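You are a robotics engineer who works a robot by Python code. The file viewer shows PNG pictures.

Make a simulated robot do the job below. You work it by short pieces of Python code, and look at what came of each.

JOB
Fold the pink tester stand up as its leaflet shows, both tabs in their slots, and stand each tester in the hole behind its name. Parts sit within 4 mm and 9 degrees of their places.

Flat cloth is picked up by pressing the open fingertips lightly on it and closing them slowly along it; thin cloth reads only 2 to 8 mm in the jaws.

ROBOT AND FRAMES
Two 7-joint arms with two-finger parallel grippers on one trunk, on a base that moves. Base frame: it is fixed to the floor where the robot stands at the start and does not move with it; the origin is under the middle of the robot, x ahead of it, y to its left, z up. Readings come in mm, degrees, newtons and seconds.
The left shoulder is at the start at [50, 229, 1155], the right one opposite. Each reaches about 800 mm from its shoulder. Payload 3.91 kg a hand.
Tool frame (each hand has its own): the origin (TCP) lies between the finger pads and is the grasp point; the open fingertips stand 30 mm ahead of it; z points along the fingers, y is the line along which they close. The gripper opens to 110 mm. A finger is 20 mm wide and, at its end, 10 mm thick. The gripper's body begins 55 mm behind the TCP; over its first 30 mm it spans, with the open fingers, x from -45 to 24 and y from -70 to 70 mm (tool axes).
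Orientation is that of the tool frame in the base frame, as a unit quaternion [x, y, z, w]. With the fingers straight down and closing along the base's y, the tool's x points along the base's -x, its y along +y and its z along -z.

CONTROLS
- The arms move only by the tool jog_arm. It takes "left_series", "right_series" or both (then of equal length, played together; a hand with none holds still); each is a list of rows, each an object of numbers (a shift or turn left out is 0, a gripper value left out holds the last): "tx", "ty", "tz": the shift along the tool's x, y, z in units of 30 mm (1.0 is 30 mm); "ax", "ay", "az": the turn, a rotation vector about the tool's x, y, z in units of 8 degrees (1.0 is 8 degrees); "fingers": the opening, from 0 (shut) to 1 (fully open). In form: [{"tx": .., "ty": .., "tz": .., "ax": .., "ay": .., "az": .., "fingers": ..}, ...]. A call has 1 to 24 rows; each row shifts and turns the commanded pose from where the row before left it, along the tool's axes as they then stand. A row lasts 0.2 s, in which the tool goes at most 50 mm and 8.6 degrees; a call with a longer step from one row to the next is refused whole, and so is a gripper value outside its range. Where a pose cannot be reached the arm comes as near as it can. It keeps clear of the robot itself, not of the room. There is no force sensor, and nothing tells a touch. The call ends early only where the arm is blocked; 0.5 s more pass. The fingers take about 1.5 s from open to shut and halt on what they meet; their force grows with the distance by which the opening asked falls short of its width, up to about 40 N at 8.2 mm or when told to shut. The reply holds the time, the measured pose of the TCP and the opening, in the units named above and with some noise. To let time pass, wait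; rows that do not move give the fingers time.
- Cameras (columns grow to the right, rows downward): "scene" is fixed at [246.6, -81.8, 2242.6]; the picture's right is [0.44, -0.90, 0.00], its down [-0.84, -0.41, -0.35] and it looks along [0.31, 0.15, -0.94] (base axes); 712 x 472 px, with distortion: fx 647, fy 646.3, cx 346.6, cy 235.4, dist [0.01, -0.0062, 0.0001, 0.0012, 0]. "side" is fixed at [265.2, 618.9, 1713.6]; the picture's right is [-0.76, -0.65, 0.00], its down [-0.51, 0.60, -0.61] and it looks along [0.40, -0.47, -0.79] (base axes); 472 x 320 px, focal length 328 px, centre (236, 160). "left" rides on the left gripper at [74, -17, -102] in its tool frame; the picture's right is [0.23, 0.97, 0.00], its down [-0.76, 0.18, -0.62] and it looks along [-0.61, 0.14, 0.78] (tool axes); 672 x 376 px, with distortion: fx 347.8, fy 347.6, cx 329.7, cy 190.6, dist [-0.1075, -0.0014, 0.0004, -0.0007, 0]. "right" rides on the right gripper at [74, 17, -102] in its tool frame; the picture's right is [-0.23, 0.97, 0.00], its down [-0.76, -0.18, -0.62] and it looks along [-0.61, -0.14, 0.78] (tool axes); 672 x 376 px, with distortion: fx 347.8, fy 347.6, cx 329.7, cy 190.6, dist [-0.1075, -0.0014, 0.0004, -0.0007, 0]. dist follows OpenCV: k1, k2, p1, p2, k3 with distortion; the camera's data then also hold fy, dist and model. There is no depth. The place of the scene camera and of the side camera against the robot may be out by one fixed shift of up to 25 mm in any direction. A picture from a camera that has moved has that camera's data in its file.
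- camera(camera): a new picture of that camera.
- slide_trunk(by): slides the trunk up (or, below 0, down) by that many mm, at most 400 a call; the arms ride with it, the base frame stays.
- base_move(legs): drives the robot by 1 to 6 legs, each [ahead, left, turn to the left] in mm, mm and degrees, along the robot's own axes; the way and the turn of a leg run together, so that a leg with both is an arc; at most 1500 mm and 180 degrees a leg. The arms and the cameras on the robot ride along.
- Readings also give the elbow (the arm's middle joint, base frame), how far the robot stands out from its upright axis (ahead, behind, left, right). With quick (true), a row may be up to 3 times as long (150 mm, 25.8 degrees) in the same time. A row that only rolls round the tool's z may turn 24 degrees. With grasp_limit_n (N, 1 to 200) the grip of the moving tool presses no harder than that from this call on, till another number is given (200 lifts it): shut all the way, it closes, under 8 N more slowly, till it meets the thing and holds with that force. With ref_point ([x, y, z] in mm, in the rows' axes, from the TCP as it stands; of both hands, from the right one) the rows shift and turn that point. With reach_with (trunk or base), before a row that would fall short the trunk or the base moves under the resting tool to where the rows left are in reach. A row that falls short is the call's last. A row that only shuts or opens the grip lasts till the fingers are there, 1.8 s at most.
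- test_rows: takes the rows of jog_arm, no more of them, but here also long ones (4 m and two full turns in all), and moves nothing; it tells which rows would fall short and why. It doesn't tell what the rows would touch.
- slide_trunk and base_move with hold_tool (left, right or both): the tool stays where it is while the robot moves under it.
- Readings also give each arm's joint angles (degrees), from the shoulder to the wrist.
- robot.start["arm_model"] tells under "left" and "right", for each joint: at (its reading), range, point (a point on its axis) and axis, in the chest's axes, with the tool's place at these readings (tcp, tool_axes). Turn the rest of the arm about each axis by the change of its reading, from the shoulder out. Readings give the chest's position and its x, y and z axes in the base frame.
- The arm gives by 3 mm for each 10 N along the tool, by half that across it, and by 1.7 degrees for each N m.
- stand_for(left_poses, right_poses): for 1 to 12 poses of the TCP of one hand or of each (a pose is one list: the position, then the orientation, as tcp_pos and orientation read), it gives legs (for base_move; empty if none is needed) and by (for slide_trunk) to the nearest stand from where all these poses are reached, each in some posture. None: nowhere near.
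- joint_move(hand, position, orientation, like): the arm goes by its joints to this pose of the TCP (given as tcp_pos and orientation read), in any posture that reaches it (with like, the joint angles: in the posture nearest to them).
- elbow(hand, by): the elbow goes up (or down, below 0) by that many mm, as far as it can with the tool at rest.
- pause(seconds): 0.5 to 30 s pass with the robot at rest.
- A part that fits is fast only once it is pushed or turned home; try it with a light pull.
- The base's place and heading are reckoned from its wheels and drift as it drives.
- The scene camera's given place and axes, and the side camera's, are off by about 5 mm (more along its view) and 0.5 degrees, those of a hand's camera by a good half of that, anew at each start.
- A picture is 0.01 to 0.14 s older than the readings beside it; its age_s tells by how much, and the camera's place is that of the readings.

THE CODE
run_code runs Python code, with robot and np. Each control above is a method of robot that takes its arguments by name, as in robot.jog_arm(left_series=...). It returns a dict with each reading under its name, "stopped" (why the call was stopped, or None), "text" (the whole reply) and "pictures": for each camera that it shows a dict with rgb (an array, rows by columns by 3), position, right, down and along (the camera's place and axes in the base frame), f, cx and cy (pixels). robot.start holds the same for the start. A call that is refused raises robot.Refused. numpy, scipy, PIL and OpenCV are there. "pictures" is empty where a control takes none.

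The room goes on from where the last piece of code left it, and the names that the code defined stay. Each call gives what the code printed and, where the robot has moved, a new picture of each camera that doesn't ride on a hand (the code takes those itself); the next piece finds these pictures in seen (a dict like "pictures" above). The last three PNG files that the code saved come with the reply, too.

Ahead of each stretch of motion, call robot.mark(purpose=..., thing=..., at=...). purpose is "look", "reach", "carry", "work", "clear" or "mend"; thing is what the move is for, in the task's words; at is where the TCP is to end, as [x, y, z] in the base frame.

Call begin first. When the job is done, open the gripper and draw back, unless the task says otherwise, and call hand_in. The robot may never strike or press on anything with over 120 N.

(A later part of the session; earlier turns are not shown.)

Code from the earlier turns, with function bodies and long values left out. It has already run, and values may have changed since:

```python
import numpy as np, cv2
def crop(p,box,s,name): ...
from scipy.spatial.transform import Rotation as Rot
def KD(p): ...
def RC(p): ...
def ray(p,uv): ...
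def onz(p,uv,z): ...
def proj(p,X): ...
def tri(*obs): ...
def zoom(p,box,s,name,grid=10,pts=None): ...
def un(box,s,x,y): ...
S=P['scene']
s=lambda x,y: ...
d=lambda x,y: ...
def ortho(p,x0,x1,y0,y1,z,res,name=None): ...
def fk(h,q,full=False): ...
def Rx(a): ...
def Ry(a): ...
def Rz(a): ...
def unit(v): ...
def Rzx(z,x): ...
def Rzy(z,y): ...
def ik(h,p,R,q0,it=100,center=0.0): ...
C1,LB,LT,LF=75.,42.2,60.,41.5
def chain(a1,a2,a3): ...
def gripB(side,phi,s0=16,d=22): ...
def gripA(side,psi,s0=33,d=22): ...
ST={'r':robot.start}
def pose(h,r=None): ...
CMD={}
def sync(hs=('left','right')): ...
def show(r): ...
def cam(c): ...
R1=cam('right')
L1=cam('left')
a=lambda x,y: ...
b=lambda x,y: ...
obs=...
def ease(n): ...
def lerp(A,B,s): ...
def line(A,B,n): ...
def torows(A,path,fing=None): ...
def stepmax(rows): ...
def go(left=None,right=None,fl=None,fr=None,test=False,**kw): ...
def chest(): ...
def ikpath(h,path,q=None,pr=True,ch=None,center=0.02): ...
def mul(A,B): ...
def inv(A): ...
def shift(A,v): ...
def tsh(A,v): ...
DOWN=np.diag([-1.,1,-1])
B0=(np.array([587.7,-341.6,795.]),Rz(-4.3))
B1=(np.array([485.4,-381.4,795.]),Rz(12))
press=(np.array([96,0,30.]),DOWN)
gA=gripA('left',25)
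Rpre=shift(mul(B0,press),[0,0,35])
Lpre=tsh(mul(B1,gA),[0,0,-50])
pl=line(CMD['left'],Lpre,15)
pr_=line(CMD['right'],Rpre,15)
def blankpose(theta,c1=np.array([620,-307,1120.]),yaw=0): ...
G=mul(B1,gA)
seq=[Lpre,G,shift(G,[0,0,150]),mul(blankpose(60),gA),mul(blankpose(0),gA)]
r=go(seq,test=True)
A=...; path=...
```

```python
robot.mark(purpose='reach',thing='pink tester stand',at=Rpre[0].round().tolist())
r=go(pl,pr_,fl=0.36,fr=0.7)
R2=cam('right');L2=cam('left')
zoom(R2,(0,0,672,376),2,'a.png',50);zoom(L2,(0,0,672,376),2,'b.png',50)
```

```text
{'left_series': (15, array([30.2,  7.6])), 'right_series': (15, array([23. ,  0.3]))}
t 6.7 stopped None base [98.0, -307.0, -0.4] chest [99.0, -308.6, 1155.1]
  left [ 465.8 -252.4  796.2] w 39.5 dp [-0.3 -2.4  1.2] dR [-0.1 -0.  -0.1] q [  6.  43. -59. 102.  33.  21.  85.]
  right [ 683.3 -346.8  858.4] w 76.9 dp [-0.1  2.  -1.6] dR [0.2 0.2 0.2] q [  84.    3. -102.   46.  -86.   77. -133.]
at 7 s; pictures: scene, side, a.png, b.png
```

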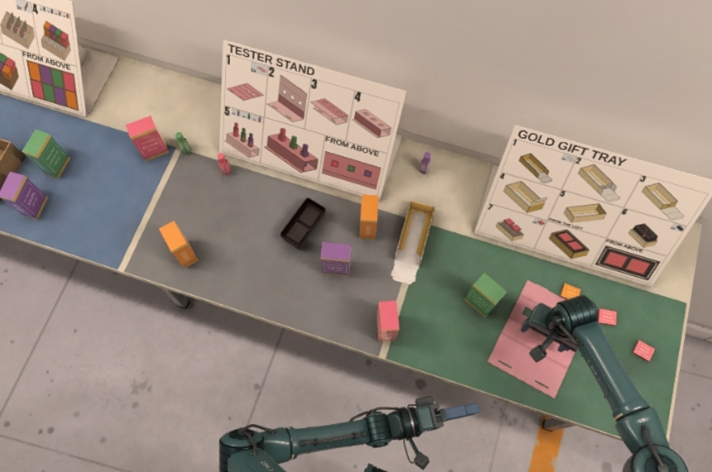

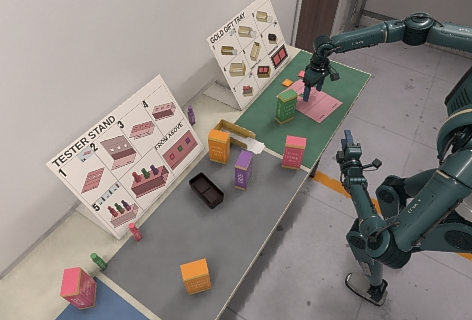

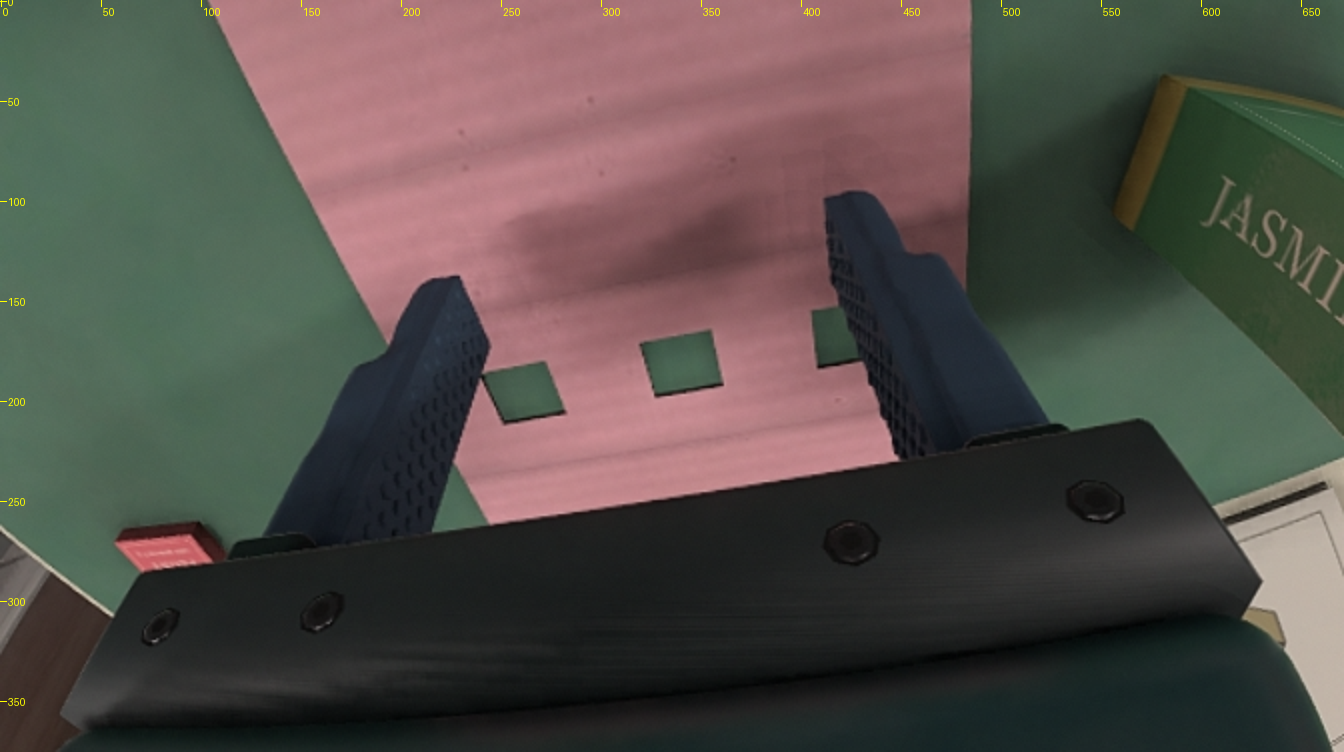

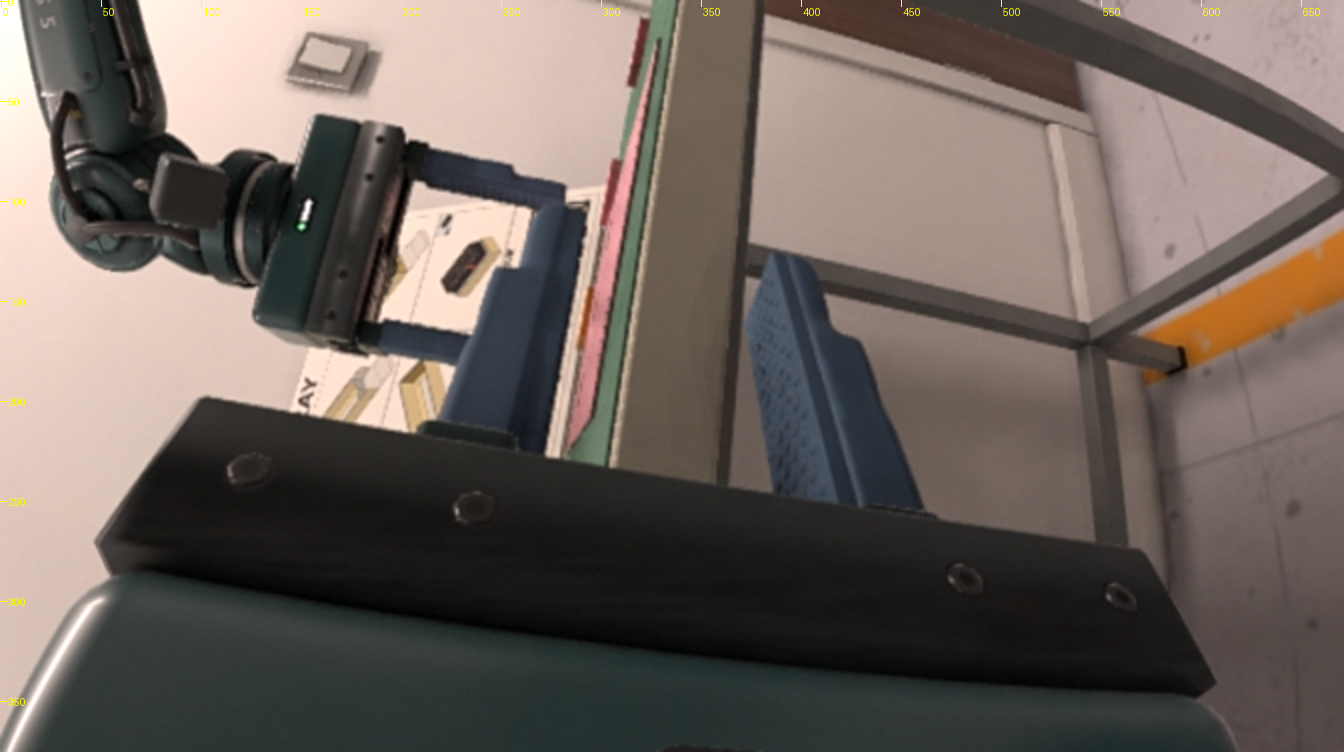

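```python
def meas(n=6,c='left'):
    rs=[robot.camera(camera=c) for i in range(n)]
    out={}
    for h in('left','right'):
        ps=np.array([r[h+'_tcp_pos'] for r in rs]);R=Rot.from_quat([r[h+'_orientation'] for r in rs]).mean().as_matrix()
        out[h]=(ps.mean(0),R)
        print(h,ps.mean(0),'sd',ps.std(0).round(2),'dp',ps.mean(0)-CMD[h][0],'dR',np.degrees(Rot.from_matrix(R@CMD[h][1].T).as_rotvec()),'w',np.mean([r[h+'_gripper_width'] for r in rs]).round(2))
    print('t',rs[-1]['time_s'])
    return out,rs
try:
    m,rs=meas()
except Exception as e:
    print(e,robot.camera(camera='left').keys())
zoom(R2,(230,150,440,250),6,'a.png',20);zoom(L2,(270,0,400,250),4,'b.png',20)
```

```text
'left_tcp_pos' dict_keys(['stopped', 'text', 'taken', 'pictures'])
at 7 s; pictures: a.png, b.png
```

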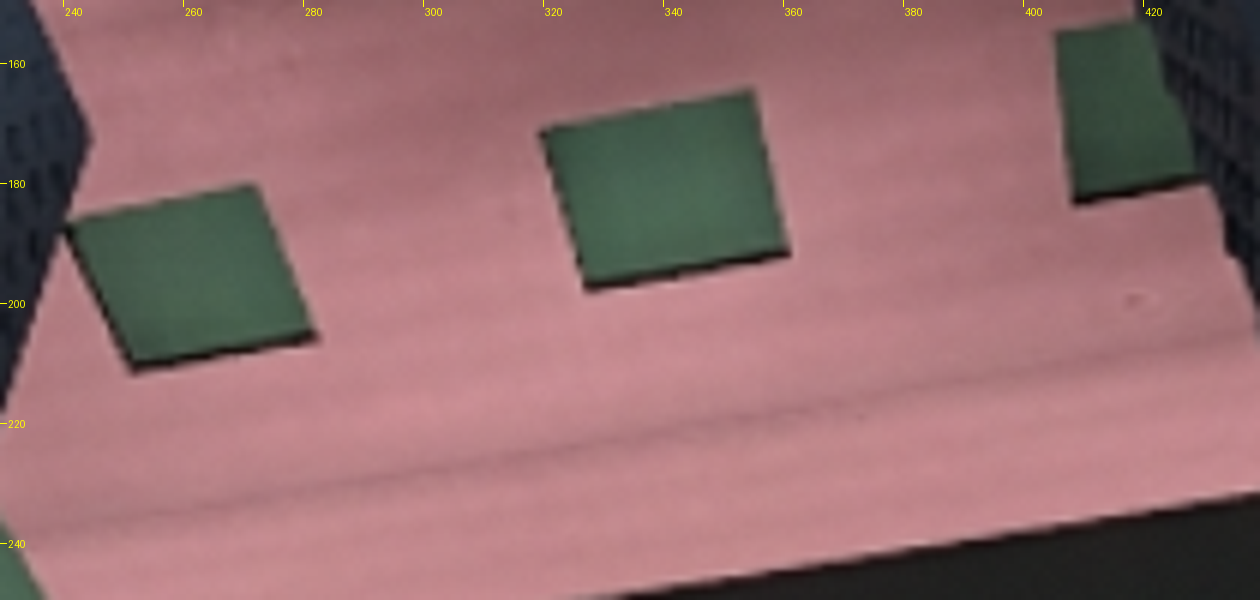

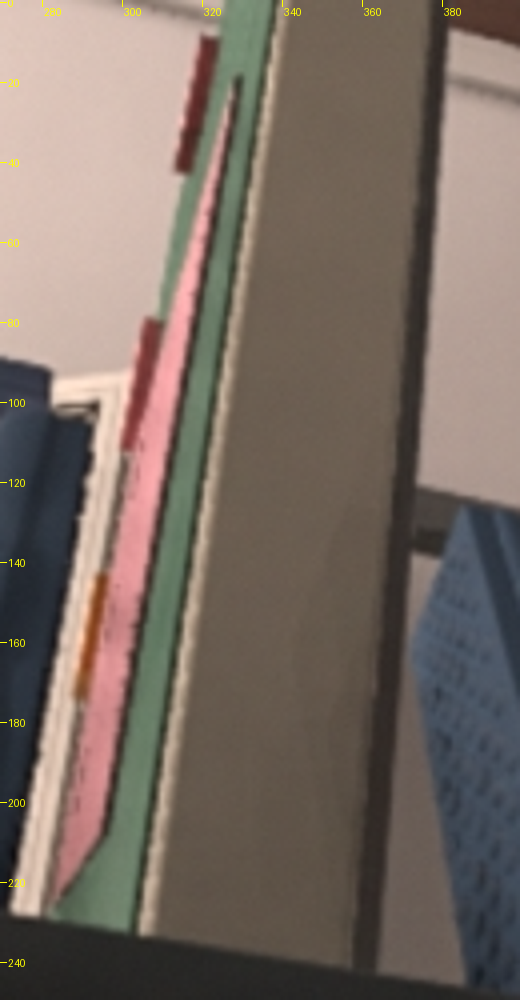

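```python
a=lambda x,y:un((320,55),6,x,y); b=lambda x,y:un((230,150),6,x,y); c=lambda x,y:un((270,0),4,x,y)
for k,(u,v) in dict(h3a=(a(253,738),b(58,225)),h3b=(a(343,728),b(258,183)),h3c=(a(349,798),b(321,341)),h3d=(a(260,808),b(131,376)),h1a=(a(678,684),b(1055,32)),h1d=(a(677,757),b(1072,208))).items():
    print(k,tri((R1,u),(R2,v)),onz(R2,v,797),onz(R2,v,800))
h2=[onz(R2,b(*v),798) for v in [(537,129),(755,88),(792,256),(585,294)]];print(h2,[np.linalg.norm(h2[i]-h2[i-1]) for i in range(4)])
for Z in (794,797,800):
    e1=onz(R2,(215/2,10),Z);e2=onz(R2,(486/2,515/2),Z);e3=onz(R2,(971/2,60/2),Z);e4=onz(R2,(967/2,260/2),Z)
    n=np.cross([0,0,1],unit(e2-e1));print(Z,e1,e3,(e3-e1)@n,(e4-e1)@n,np.degrees(np.arctan2(*(e2-e1)[1::-1])))
print('NL',tri((L2,c(107,835)),(R1,a(912,68))),'NR',tri((L2,c(238,78)),(R1,a(66,184))))
for uv in [c(284,2),c(216,450),c(154,930)]:
    o,v=ray(L2,uv);n=unit([196.5,23.9,0]);t=((np.array([549,-450.6,0])-o)@n)/(v@n);print(o+t*v)
for i in range(5):
    p=cam('left');q=cam('right');print(p['position'],q['position'],p['along']*100)
print(L2['position'],R2['position'])
print(mul(pose('left'),(np.array([74,-17,-102]),np.eye(3)))[0],mul(pose('right'),(np.array([74,17,-102]),np.eye(3)))[0])
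```

```text
h3a (array([ 712.6, -410.8,  805. ]), [0.9, 0.9]) [ 716.7 -414.7  797. ] [ 714.7 -413.   800. ]
h3b (array([ 713.9, -390.5,  805.4]), [1.2, 1.2]) [ 717.9 -393.4  797. ] [ 716.  -392.2  800. ]
h3c (array([ 734.4, -392.3,  804.8]), [1.3, 1.3]) [ 738.8 -395.2  797. ] [ 736.5 -393.9  800. ]
h3d (array([ 733.3, -412.9,  804.1]), [1.1, 1.1]) [ 737.3 -416.4  797. ] [ 735.  -414.7  800. ]
h1a (array([ 713.9, -316.9,  813. ]), [0.8, 0.8]) [ 723.9 -315.6  797. ] [ 721.9 -315.8  800. ]
h1d (array([ 735.2, -318.2,  810.9]), [1.2, 1.2]) [ 745.  -317.5  797. ] [ 742.5 -317.6  800. ]
[array([ 719.3, -365. ,  798. ]), array([ 721. , -343.9,  798. ]), array([ 741.7, -345.5,  798. ]), array([ 740.2, -366.8,  798. ])] [np.float64(20.926661913879933), np.float64(21.14655412156928), np.float64(20.76315435719256), np.float64(21.328625364705527)]
794 [ 605.3 -430.7  794. ] [ 668.4 -266.4  794. ] 168.45029179716937 168.21998720810663 -4.126311179862935
797 [ 605.4 -428.8  797. ] [ 667.4 -267.4  797. ] 165.4332716455783 165.20709191482706 -4.126311179862941
800 [ 605.6 -427.   800. ] [ 666.3 -268.5  800. ] 162.41625149398715 162.19419662154755 -4.126311179862948
NL (array([ 591.4, -263.2,  799.1]), [1.4, 1.4]) NR (array([ 579.9, -422.7,  798.9]), [0.1, 0.1])
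[ 544.1 -410.5  795.3]
[ 532.2 -312.4  795.7]
[ 523.3 -239.6  794.7]
[ 347.  -215.1  813.1] [ 611.8 -325.7  961.5] [ 95.5 -26.1 -14.3]
[ 347.  -215.1  813.1] [ 611.8 -325.7  961.5] [ 95.5 -26.1 -14.3]
[ 347.  -215.1  813.1] [ 611.8 -325.7  961.5] [ 95.5 -26.1 -14.3]
[ 347.  -215.1  813.1] [ 611.8 -325.7  961.5] [ 95.5 -26.1 -14.3]
[ 347.  -215.1  813.1] [ 611.8 -325.7  961.5] [ 95.5 -26.1 -14.3]
[ 347.  -215.1  813.1] [ 611.8 -325.7  961.5]
[ 345.3 -215.3  813.1] [ 611.1 -324.9  960.8]
at 7 s; pictures: none, as the robot has not moved
```

```python
robot.mark(purpose='reach',thing='pink tester stand',at=[683,-349,828])
T=(np.array([681.5,-350.5,827.5]),CMD['right'][1])
A=CMD['right']
path=[lerp(A,T,s) for s in (0.25,0.55,0.8,0.93,1.0)]
r=go(right=path)
R3=cam('right');L3=cam('left')
print(R3['position'],L3['position'])
zoom(R3,(0,0,672,376),2,'a.png',50);zoom(L3,(220,50,380,240),5,'b.png',20)
```

```text
{'right_series': (5, array([9.8, 0. ]))}
t 7.9 stopped None base [98.0, -307.0, -0.4] chest [100.1, -306.8, 1156.6]
  left [ 465.5 -251.9  796.5] w 39.5 dp [-0.6 -1.9  1.5] dR [ 0.1  0.  -0.1] q [  6.  43. -59. 102.  33.  21.  85.]
  right [ 682.8 -350.2  832.5] w 76.8 dp [1.3 0.3 5. ] dR [ 0.1 -0.   0.2] q [  81.    2. -103.   44.  -87.   74. -134.]
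[ 610.2 -326.9  935.2] [ 346.7 -214.6  813.6]
at 8 s; pictures: scene, side, a.png, b.png
```

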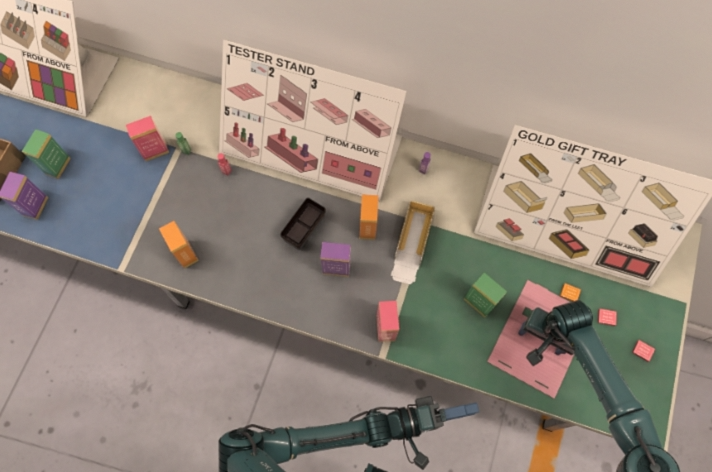

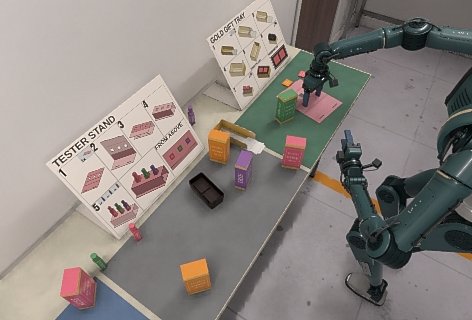

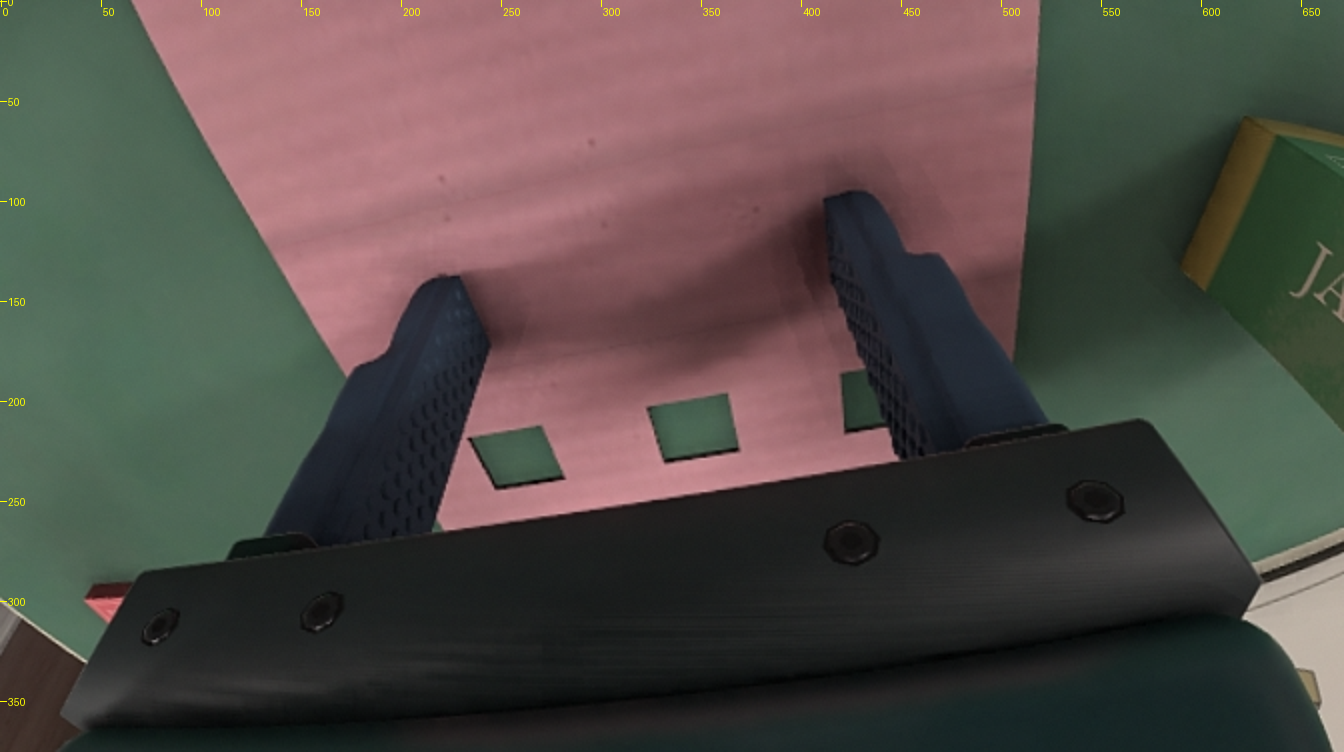

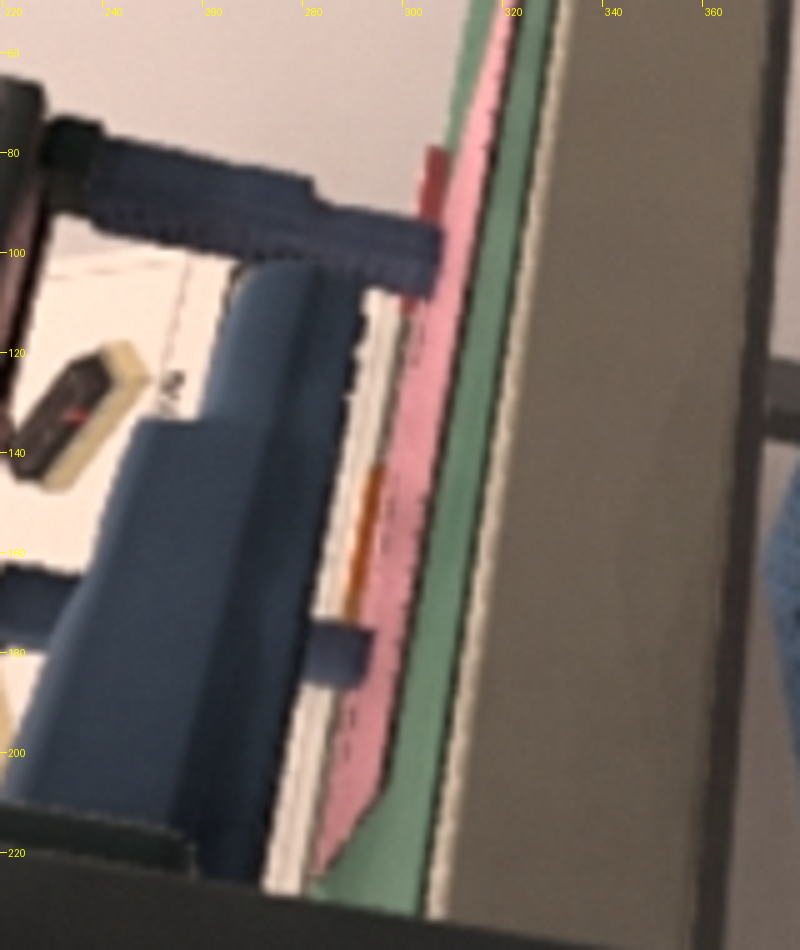

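```python
B0=(np.array([583,-343,802.]),Rz(-4.2))
B1=(np.array([483,-381.4,802.]),Rz(12))
A=shift(CMD['right'],[0,0,3.3])
rel=mul(inv(B0),A)
E=mul(B1,rel)
n=10;ss=ease(n)
path=[A]+[(lerp(A,E,s)[0],lerp(A,E,max(0,(s-0.08)/0.92))[1]) for s in ss]
Lp=tsh(mul(shift(B1,[0,0,-1.5]),gA),[0,0,-50])
pl=line(CMD['left'],Lp,n+1)
robot.mark(purpose='work',thing='pink tester stand',at=E[0].round().tolist())
r=go(pl,path)
R4=cam('right');L4=cam('left')
print(R4['position'],L4['position'])
zoom(R4,(0,0,672,376),2,'a.png',50);zoom(L4,(0,0,672,376),2,'b.png',50)
```

```text
{'left_series': (11, array([0.7, 0. ])), 'right_series': (11, array([13.5,  2.3]))}
t 10.4 stopped None base [98.0, -307.0, -0.4] chest [98.3, -307.5, 1153.2]
  left [ 464.5 -253.3  800.7] w 39.5 dp [ 0.8 -3.3  0.2] dR [ 0.1  0.  -0.1] q [  5.  43. -58. 104.  33.  20.  85.]
  right [ 579.1 -361.1  833.4] w 76.9 dp [-0.6  0.   2.6] dR [ 0.  -0.2 -0.2] q [  86.   17. -109.   83.  -92.   70. -125.]
[ 503.6 -359.1  933.8] [ 344.2 -214.2  817. ]
at 10 s; pictures: scene, side, a.png, b.png
```

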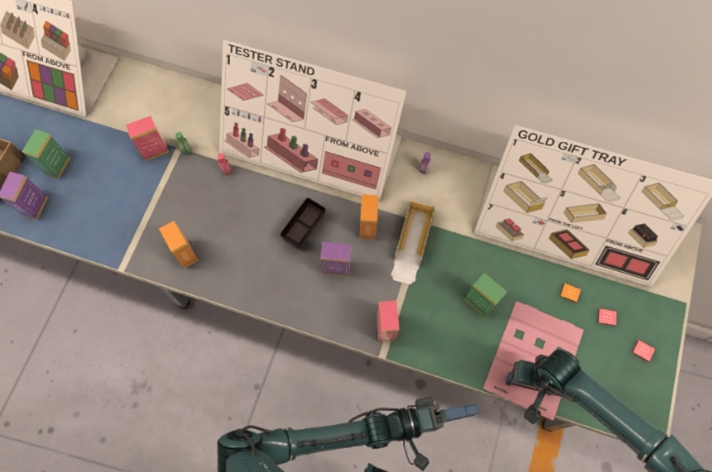

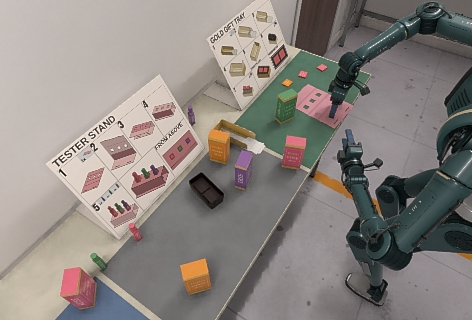

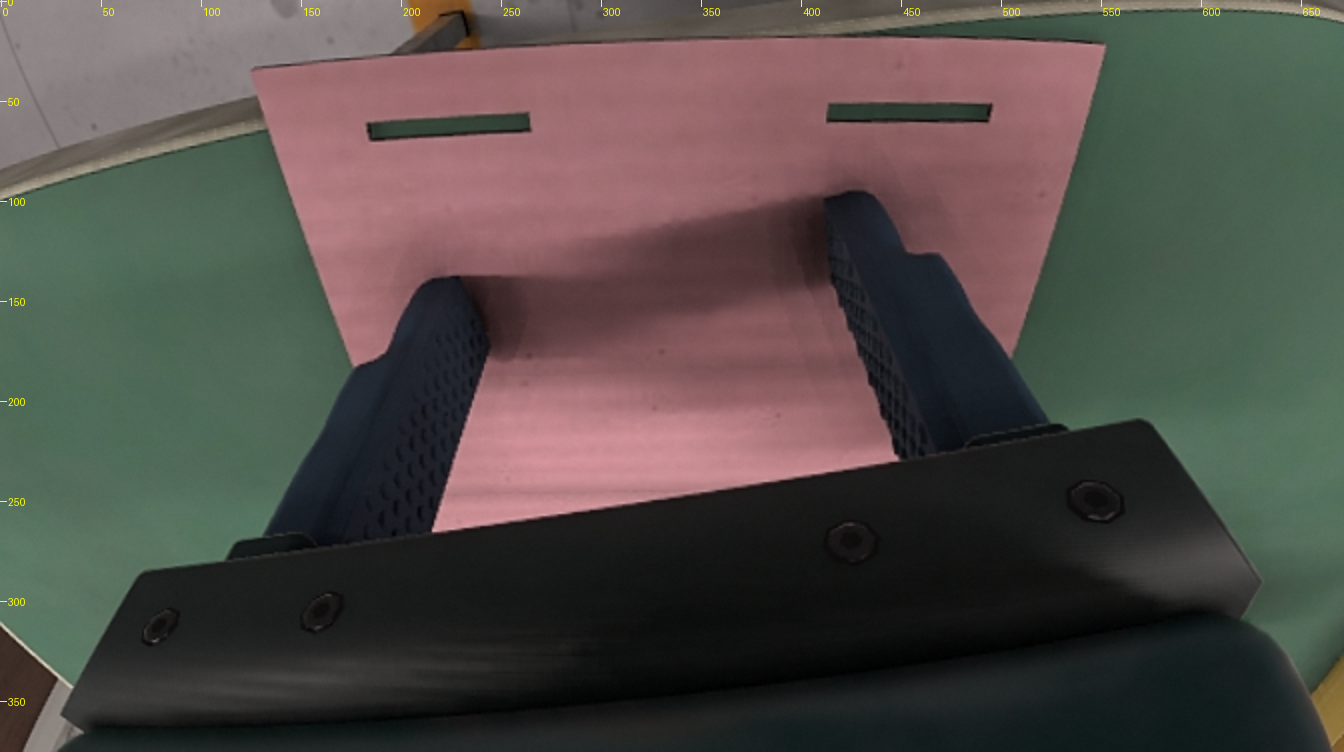

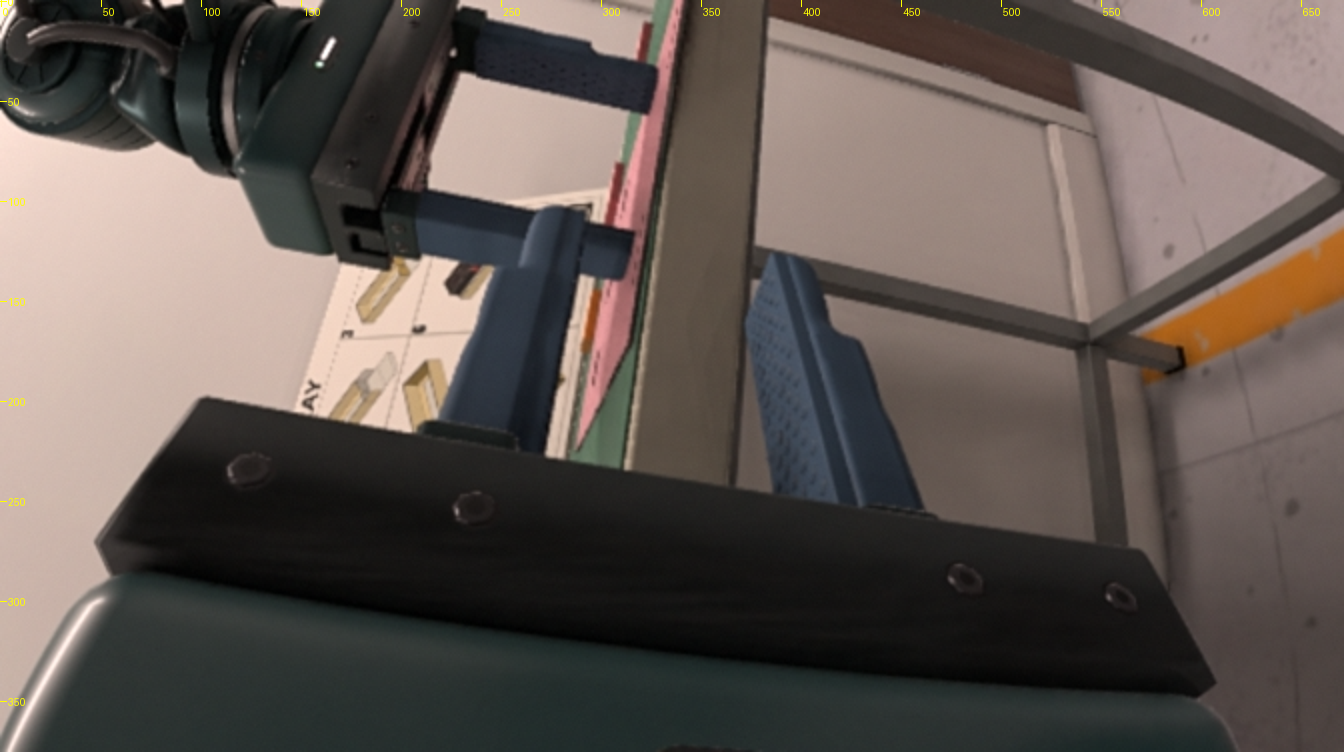

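```python
zoom(R4,(110,10,340,110),6,'a.png',20);zoom(R4,(340,10,570,110),6,'b.png',20)
S4=seen['scene'];zoom(S4,(470,290,600,430),7,'c.png',10)
```

```text
at 10 s; pictures: a.png, b.png, c.png
```

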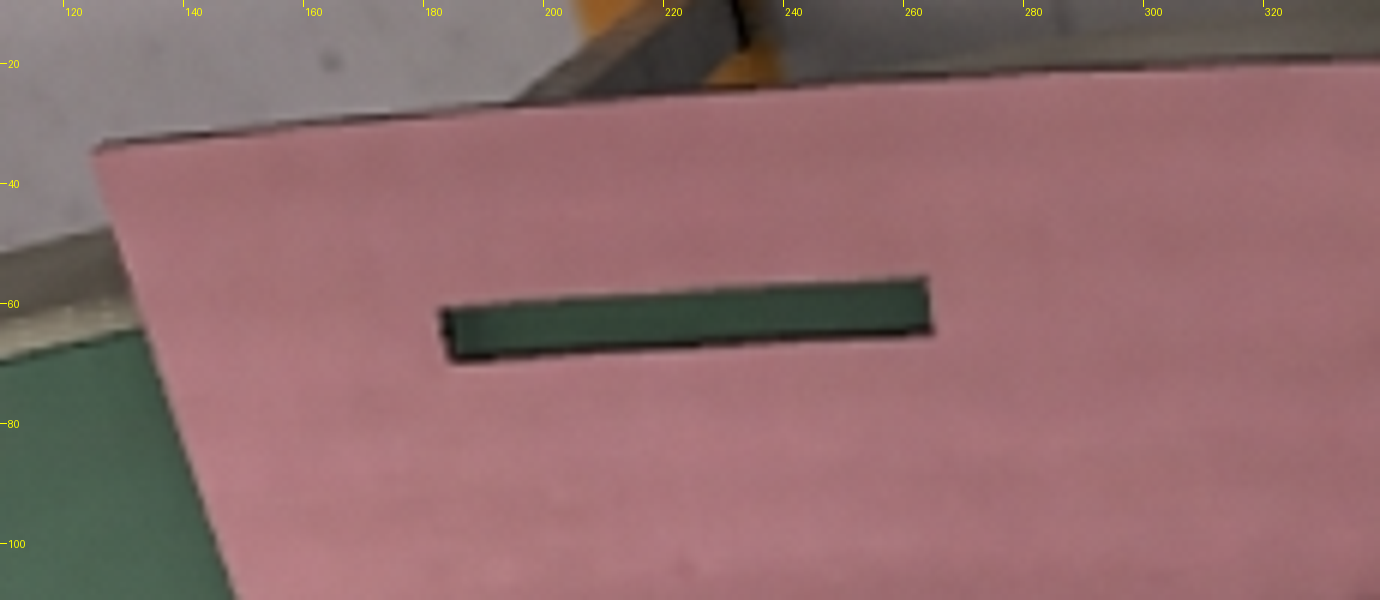

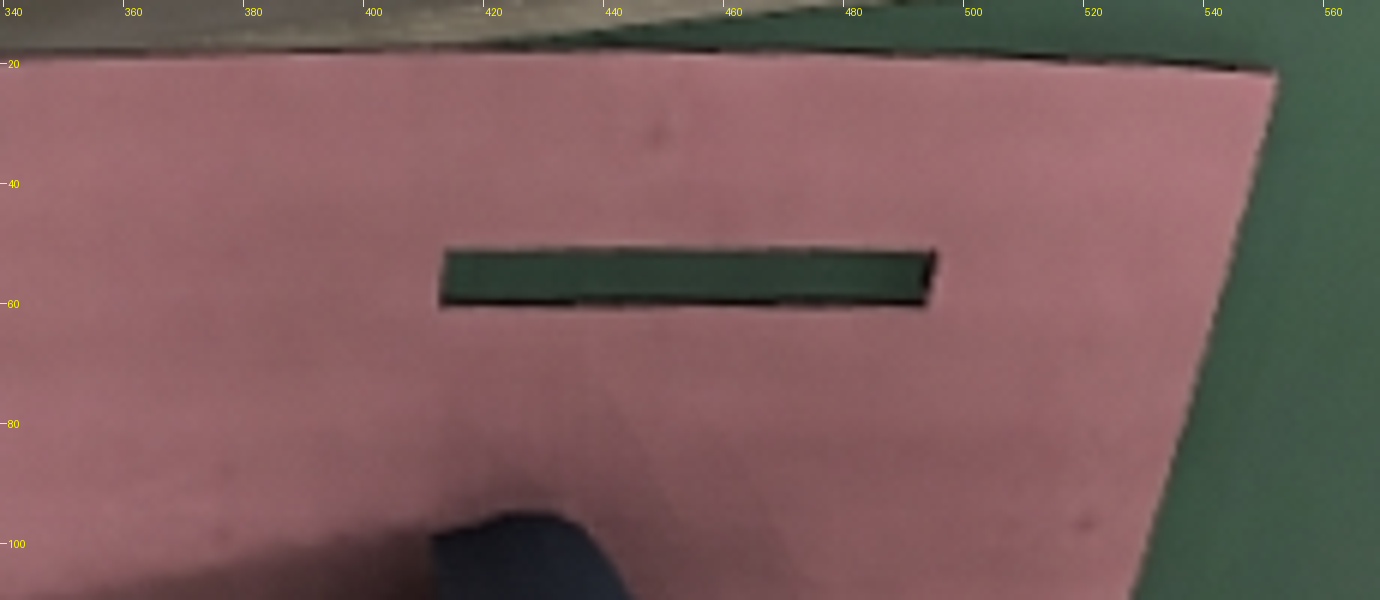

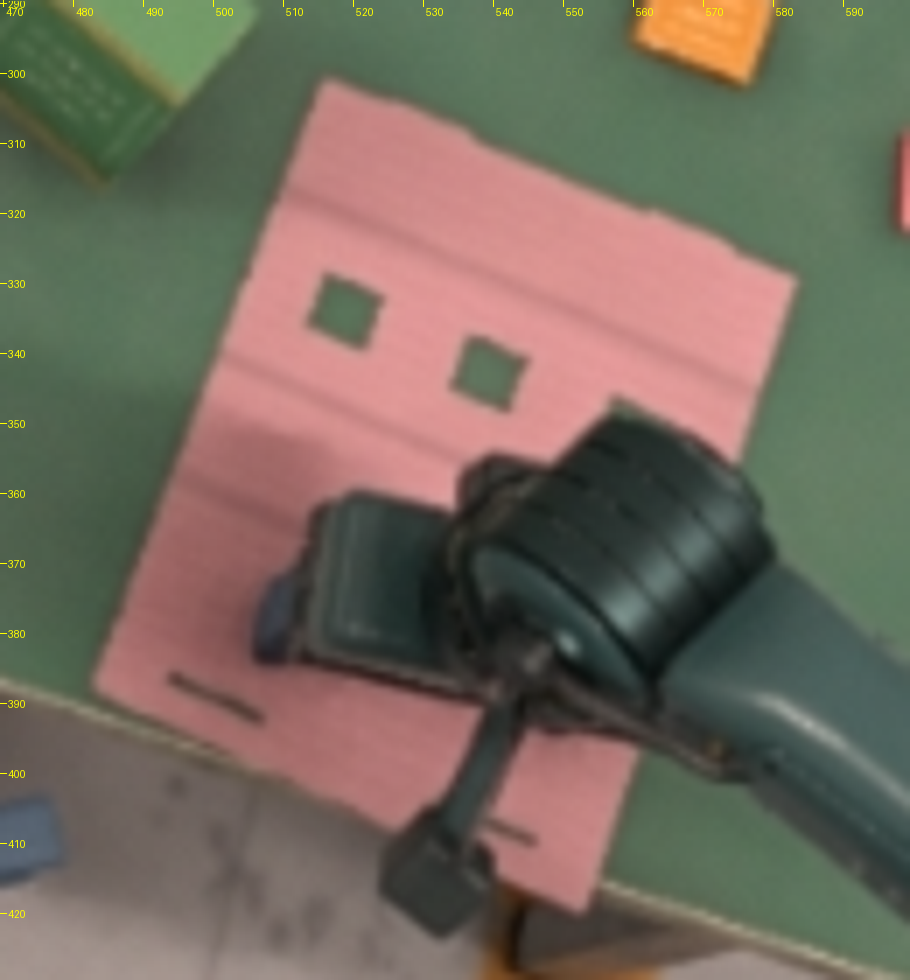

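```python
a=lambda x,y:un((110,10),6,x,y); b=lambda x,y:un((340,10),6,x,y)
for Z in (801.,802.5):
    pts=dict(NR=a(91,152),NL=b(1279,73),r1=a(439,310),r2=a(928,276),r3=a(935,336),r4=a(450,366),l1=b(445,249),l2=b(938,250),l3=b(928,309),l4=b(439,308),sR=a(238,598),sL=b(1129,598),tabR=a(130,296),tabL=b(700,-2),
      fr=(459/2,276/2),fr2=(490/2,345/2),fl=(824/2,199/2))
    W={k:onz(R4,v,Z) for k,v in pts.items()}
    o=(W['NL']+W['NR'])/2;ey=unit(W['NL']-W['NR']);ex=np.cross(ey,[0,0,1])
    print(o,np.degrees(np.arctan2(ex[1],ex[0])))
    for k,v in W.items(): print(k,v,np.array([(v-o)@ex,(v-o)@ey]))
print((W['fr']+W['fl'])/2, pose('right')[0])
c=lambda x,y:un((470,290),7,x,y)
for k,v in dict(NL=(91,685),NR=(583,914),FR=(799,279),FL=(325,76),h1=(345,311),h2=(489,373)).items(): print(k,onz(S4,c(*v),802))
print([onz(S,s(*v),802) for v in [(58,733),(596,1030),(538,422)]])
```

```text
[ 531.6 -356.5  801. ] 0.5765924950486988
NR [ 532.4 -437.2  801. ] [ -0.  -80.7]
NL [ 530.8 -275.8  801. ] [-0.  80.7]
r1 [ 544.2 -416.9  801. ] [ 12.  -60.5]
r2 [ 543.7 -384.7  801. ] [ 11.8 -28.4]
r3 [ 547.6 -384.8  801. ] [ 15.7 -28.4]
r4 [ 548.  -417.1  801. ] [ 15.8 -60.8]
l1 [ 543.2 -328.2  801. ] [11.9 28.2]
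l2 [ 542.9 -296.   801. ] [11.9 60.4]
l3 [ 546.8 -295.8  801. ] [15.8 60.6]
l4 [ 547.  -328.2  801. ] [15.7 28.2]
sR [ 563.7 -437.1  801. ] [ 31.3 -80.9]
sL [ 567.4 -275.5  801. ] [36.6 80.6]
tabR [ 541.8 -437.7  801. ] [  9.4 -81.3]
tabL [ 528.  -314.3  801. ] [-3.2 42.3]
fr [ 579.2 -404.9  801. ] [ 47.1 -48.9]
fr2 [ 598.  -401.3  801. ] [ 66.  -45.4]
fl [ 563.1 -326.7  801. ] [31.8 29.5]
[ 531.3 -356.5  802.5] 0.5765924950486622
NR [ 532.1 -436.3  802.5] [ -0.  -79.8]
NL [ 530.5 -276.7  802.5] [-0.  79.8]
r1 [ 543.8 -416.2  802.5] [ 11.9 -59.8]
r2 [ 543.3 -384.5  802.5] [ 11.7 -28. ]
r3 [ 547.1 -384.5  802.5] [ 15.6 -28.1]
r4 [ 547.5 -416.5  802.5] [ 15.6 -60.1]
l1 [ 542.8 -328.5  802.5] [11.8 27.9]
l2 [ 542.5 -296.7  802.5] [11.8 59.7]
l3 [ 546.3 -296.5  802.5] [15.6 59.9]
l4 [ 546.5 -328.5  802.5] [15.5 27.9]
sR [ 563.  -436.2  802.5] [ 30.9 -80. ]
sL [ 566.7 -276.5  802.5] [36.2 79.7]
tabR [ 541.4 -436.8  802.5] [  9.3 -80.3]
tabL [ 527.7 -314.8  802.5] [-3.2 41.8]
fr [ 578.3 -404.4  802.5] [ 46.6 -48.4]
fr2 [ 597.  -400.8  802.5] [ 65.2 -44.9]
fl [ 562.4 -327.   802.5] [31.4 29.2]
[ 570.4 -365.7  802.5] [ 579.1 -361.1  833.4]
NL [ 539.9 -268.9  802. ]
NR [ 541.5 -429.4  802. ]
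FR [ 758.6 -425.8  802. ]
FL [ 755.4 -265.4  802. ]
h1 [ 685.3 -298.6  802. ]
h2 [ 686.5 -346.9  802. ]
[array([ 597.2, -256.3,  802. ]), array([ 586. , -416.6,  802. ]), array([ 737.9, -345.9,  802. ])]
at 10 s; pictures: none, as the robot has not moved
```

```python
B0=(np.array([529.7,-353.9,802.]),Rz(0.8))
Rh=Rzx([np.sin(np.radians(15)),0,-np.cos(np.radians(15))],[-1,0,0])
hook=(np.array([142+1.9,0,29.8]),Rh)
H=shift(mul(B0,hook),[0,-0.8,0])
A=CMD['right'];Hp=shift(H,[0,0,9])
ss=ease(7)
path=[shift(A,[0,0,9])]+[shift(lerp(shift(A,[0,0,9]),Hp,s),[0,0,14*np.sin(np.pi*s)]) for s in ss]
robot.mark(purpose='mend',thing='pink tester stand',at=H[0].round().tolist())
r=go(right=path,fr=[0.7]+[0.79]*7)
R5=cam('right');print(R5['position'])
zoom(R5,(150,50,530,250),3.5,'a.png',20)
```

```text
{'right_series': (8, array([20.2,  3.8]))}
t 12.3 stopped None base [98.0, -307.0, -0.4] chest [98.5, -307.5, 1153.2]
  left [ 464.6 -253.4  800.6] w 39.5 dp [ 0.9 -3.4  0.1] dR [ 0.2  0.1 -0.1] q [  5.  43. -58. 104.  33.  20.  85.]
  right [ 673.  -352.9  840.8] w 86.9 dp [-0.6 -0.2  0. ] dR [0.1 0.3 0.1] q [  86.   11. -108.   68. -101.   63. -118.]
[ 576.6 -337.5  920.8]
at 12 s; pictures: scene, side, a.png
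```

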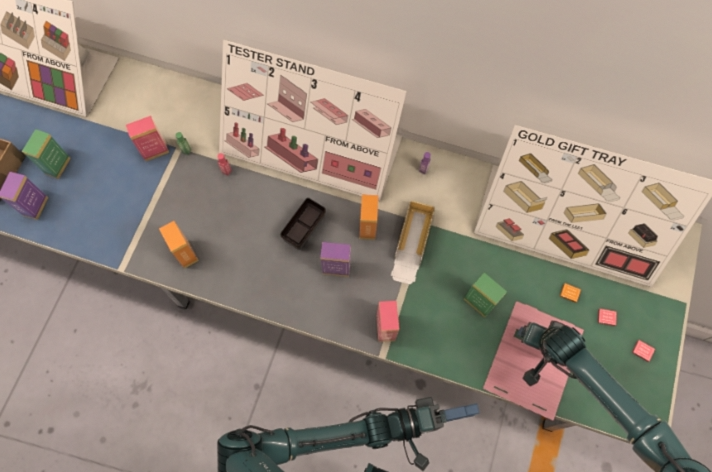

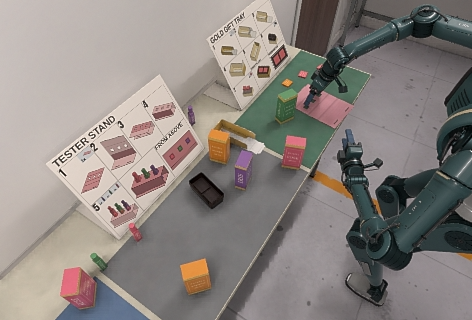

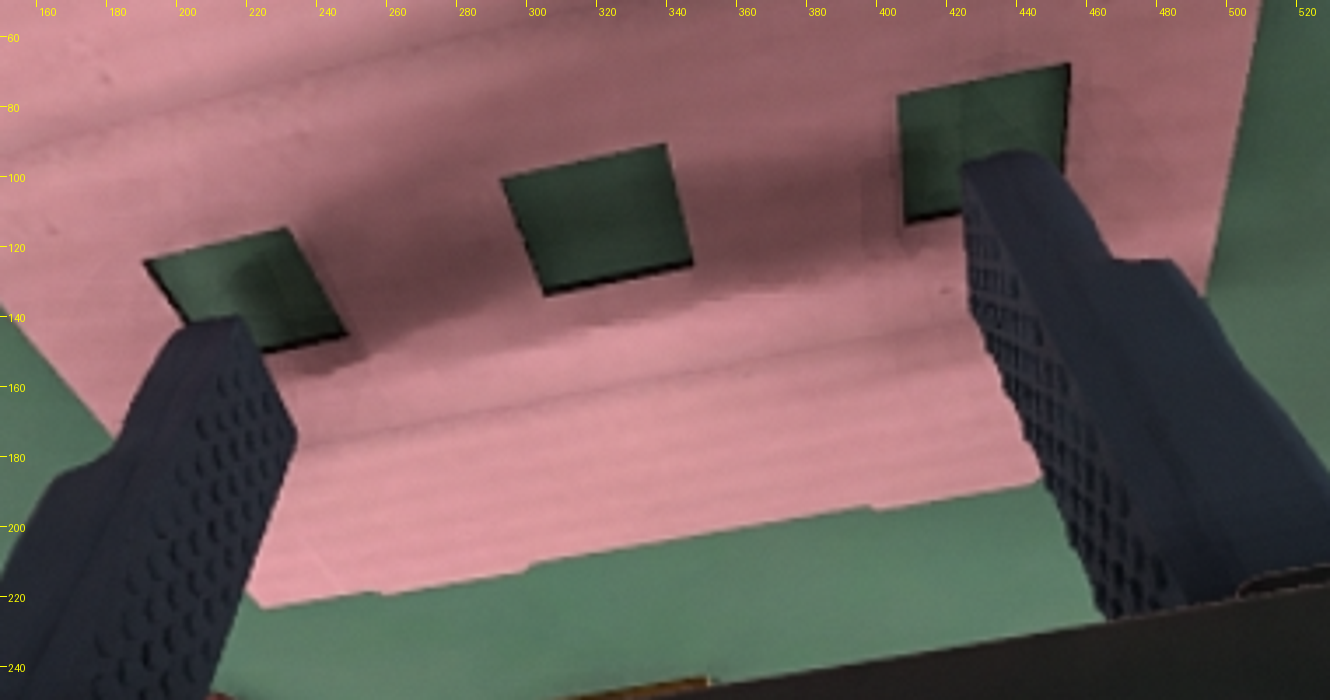

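```python
a=lambda x,y:un((150,50),3.5,x,y)
pts=dict(h3a=a(142,260),h3b=a(288,226),h3c=a(350,336),h2a=a(499,179),h2b=a(666,142),h2c=a(694,266),h2d=a(544,298),h1a=a(897,95),h1b=a(1072,62),h1d=a(904,227),FR=a(262,609),t1=a(378,591),t2=a(386,595),t3=a(524,572),t4=a(531,565),t5=a(868,505),t6=a(876,511),t7=a(1028,484),c3=a(700,388),c2=a(200,103),L=a(1232,150),R=a(60,375))
W={k:onz(R5,v,802.5) for k,v in pts.items()}
o=(W['h2a']+W['h2b']+W['h2c']+W['h2d'])/4;ey=unit(W['h1b']-W['h3a']);ex=np.cross(ey,[0,0,1])
print(o,np.degrees(np.arctan2(ex[1],ex[0])))
for k,v in W.items(): print(k,v,np.array([(v-o)@ex,(v-o)@ey]))
for k,v in dict(fr=a(238,317),fl=a(962,168)).items():
    v=onz(R5,v,809.3);print(k,v,np.array([(v-o)@ex,(v-o)@ey]))
```

```text
[ 675.6 -354.9  802.5] 0.3614537902278891
h3a [ 665.7 -412.5  802.5] [-10.2 -57.5]
h3b [ 665.7 -392.4  802.5] [-10.1 -37.4]
h3c [ 685.8 -392.3  802.5] [ 10.  -37.5]
h2a [ 665.6 -365.2  802.5] [-10.1 -10.2]
h2b [ 665.3 -344.7  802.5] [-10.2  10.3]
h2c [ 685.5 -344.7  802.5] [10.  10.1]
h2d [ 686.  -365.   802.5] [ 10.3 -10.2]
h1a [ 665.1 -317.3  802.5] [-10.2  37.6]
h1b [ 665.  -296.9  802.5] [-10.2  58. ]
h1d [ 685.6 -317.3  802.5] [10.3 37.6]
FR [ 746.4 -434.   802.5] [ 70.4 -79.5]
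t1 [ 746.8 -411.8  802.5] [ 70.8 -57.4]
t2 [ 748.4 -411.   802.5] [ 72.5 -56.5]
t3 [ 748.3 -385.4  802.5] [ 72.6 -31. ]
t4 [ 746.6 -383.6  802.5] [ 70.8 -29.2]
t5 [ 745.6 -325.1  802.5] [70.2 29.4]
t6 [ 747.7 -323.8  802.5] [72.3 30.6]
t7 [ 747.3 -298.2  802.5] [72.1 56.2]
c3 [ 709.2 -347.8  802.5] [33.7  6.9]
c2 [ 646.3 -394.6  802.5] [-29.5 -39.5]
L [ 682.5 -275.3  802.5] [ 7.5 79.5]
R [ 681.8 -434.3  802.5] [  5.7 -79.5]
fr [ 672.5 -401.3  809.3] [ -3.3 -46.4]
fl [ 671.9 -311.4  809.3] [-3.4 43.5]
at 12 s; pictures: none, as the robot has not moved
```

```python
H=shift(CMD['right'],[-0.8,1.2,-9])
B1=(np.array([479.4,-385.4,802.]),Rz(12))
hook2=(np.array([136.3+1.9+0.3,0,29.8]),Rh)
E=mul(B1,hook2)
path=[shift(H,[0,0,3]),H,H]+line(H,E,8)
robot.mark(purpose='work',thing='pink tester stand',at=E[0].round().tolist())
r=go(right=path)
R6=cam('right');L6=cam('left');print(R6['position'],L6['position'])
zoom(R6,(0,0,672,376),2,'a.png',50);zoom(L6,(0,0,672,376),2,'b.png',50)
```

```text
{'right_series': (11, array([10.4,  2. ]))}
t 14.8 stopped None base [98.0, -307.0, -0.4] chest [98.4, -307.5, 1153.2]
  left [ 464.6 -253.4  800.7] w 39.5 dp [ 0.9 -3.4  0.2] dR [ 0.2 -0.  -0.2] q [  5.  43. -58. 104.  33.  20.  85.]
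  right [ 613.9 -356.9  831.8] w 86.9 dp [-1.  -0.3  0. ] dR [ 0.1 -0.1 -0.3] q [  87.   18. -111.   87. -107.   60. -116.]
[ 515.8 -359.   912.4] [ 344.3 -214.3  817. ]
at 15 s; pictures: scene, side, a.png, b.png
```

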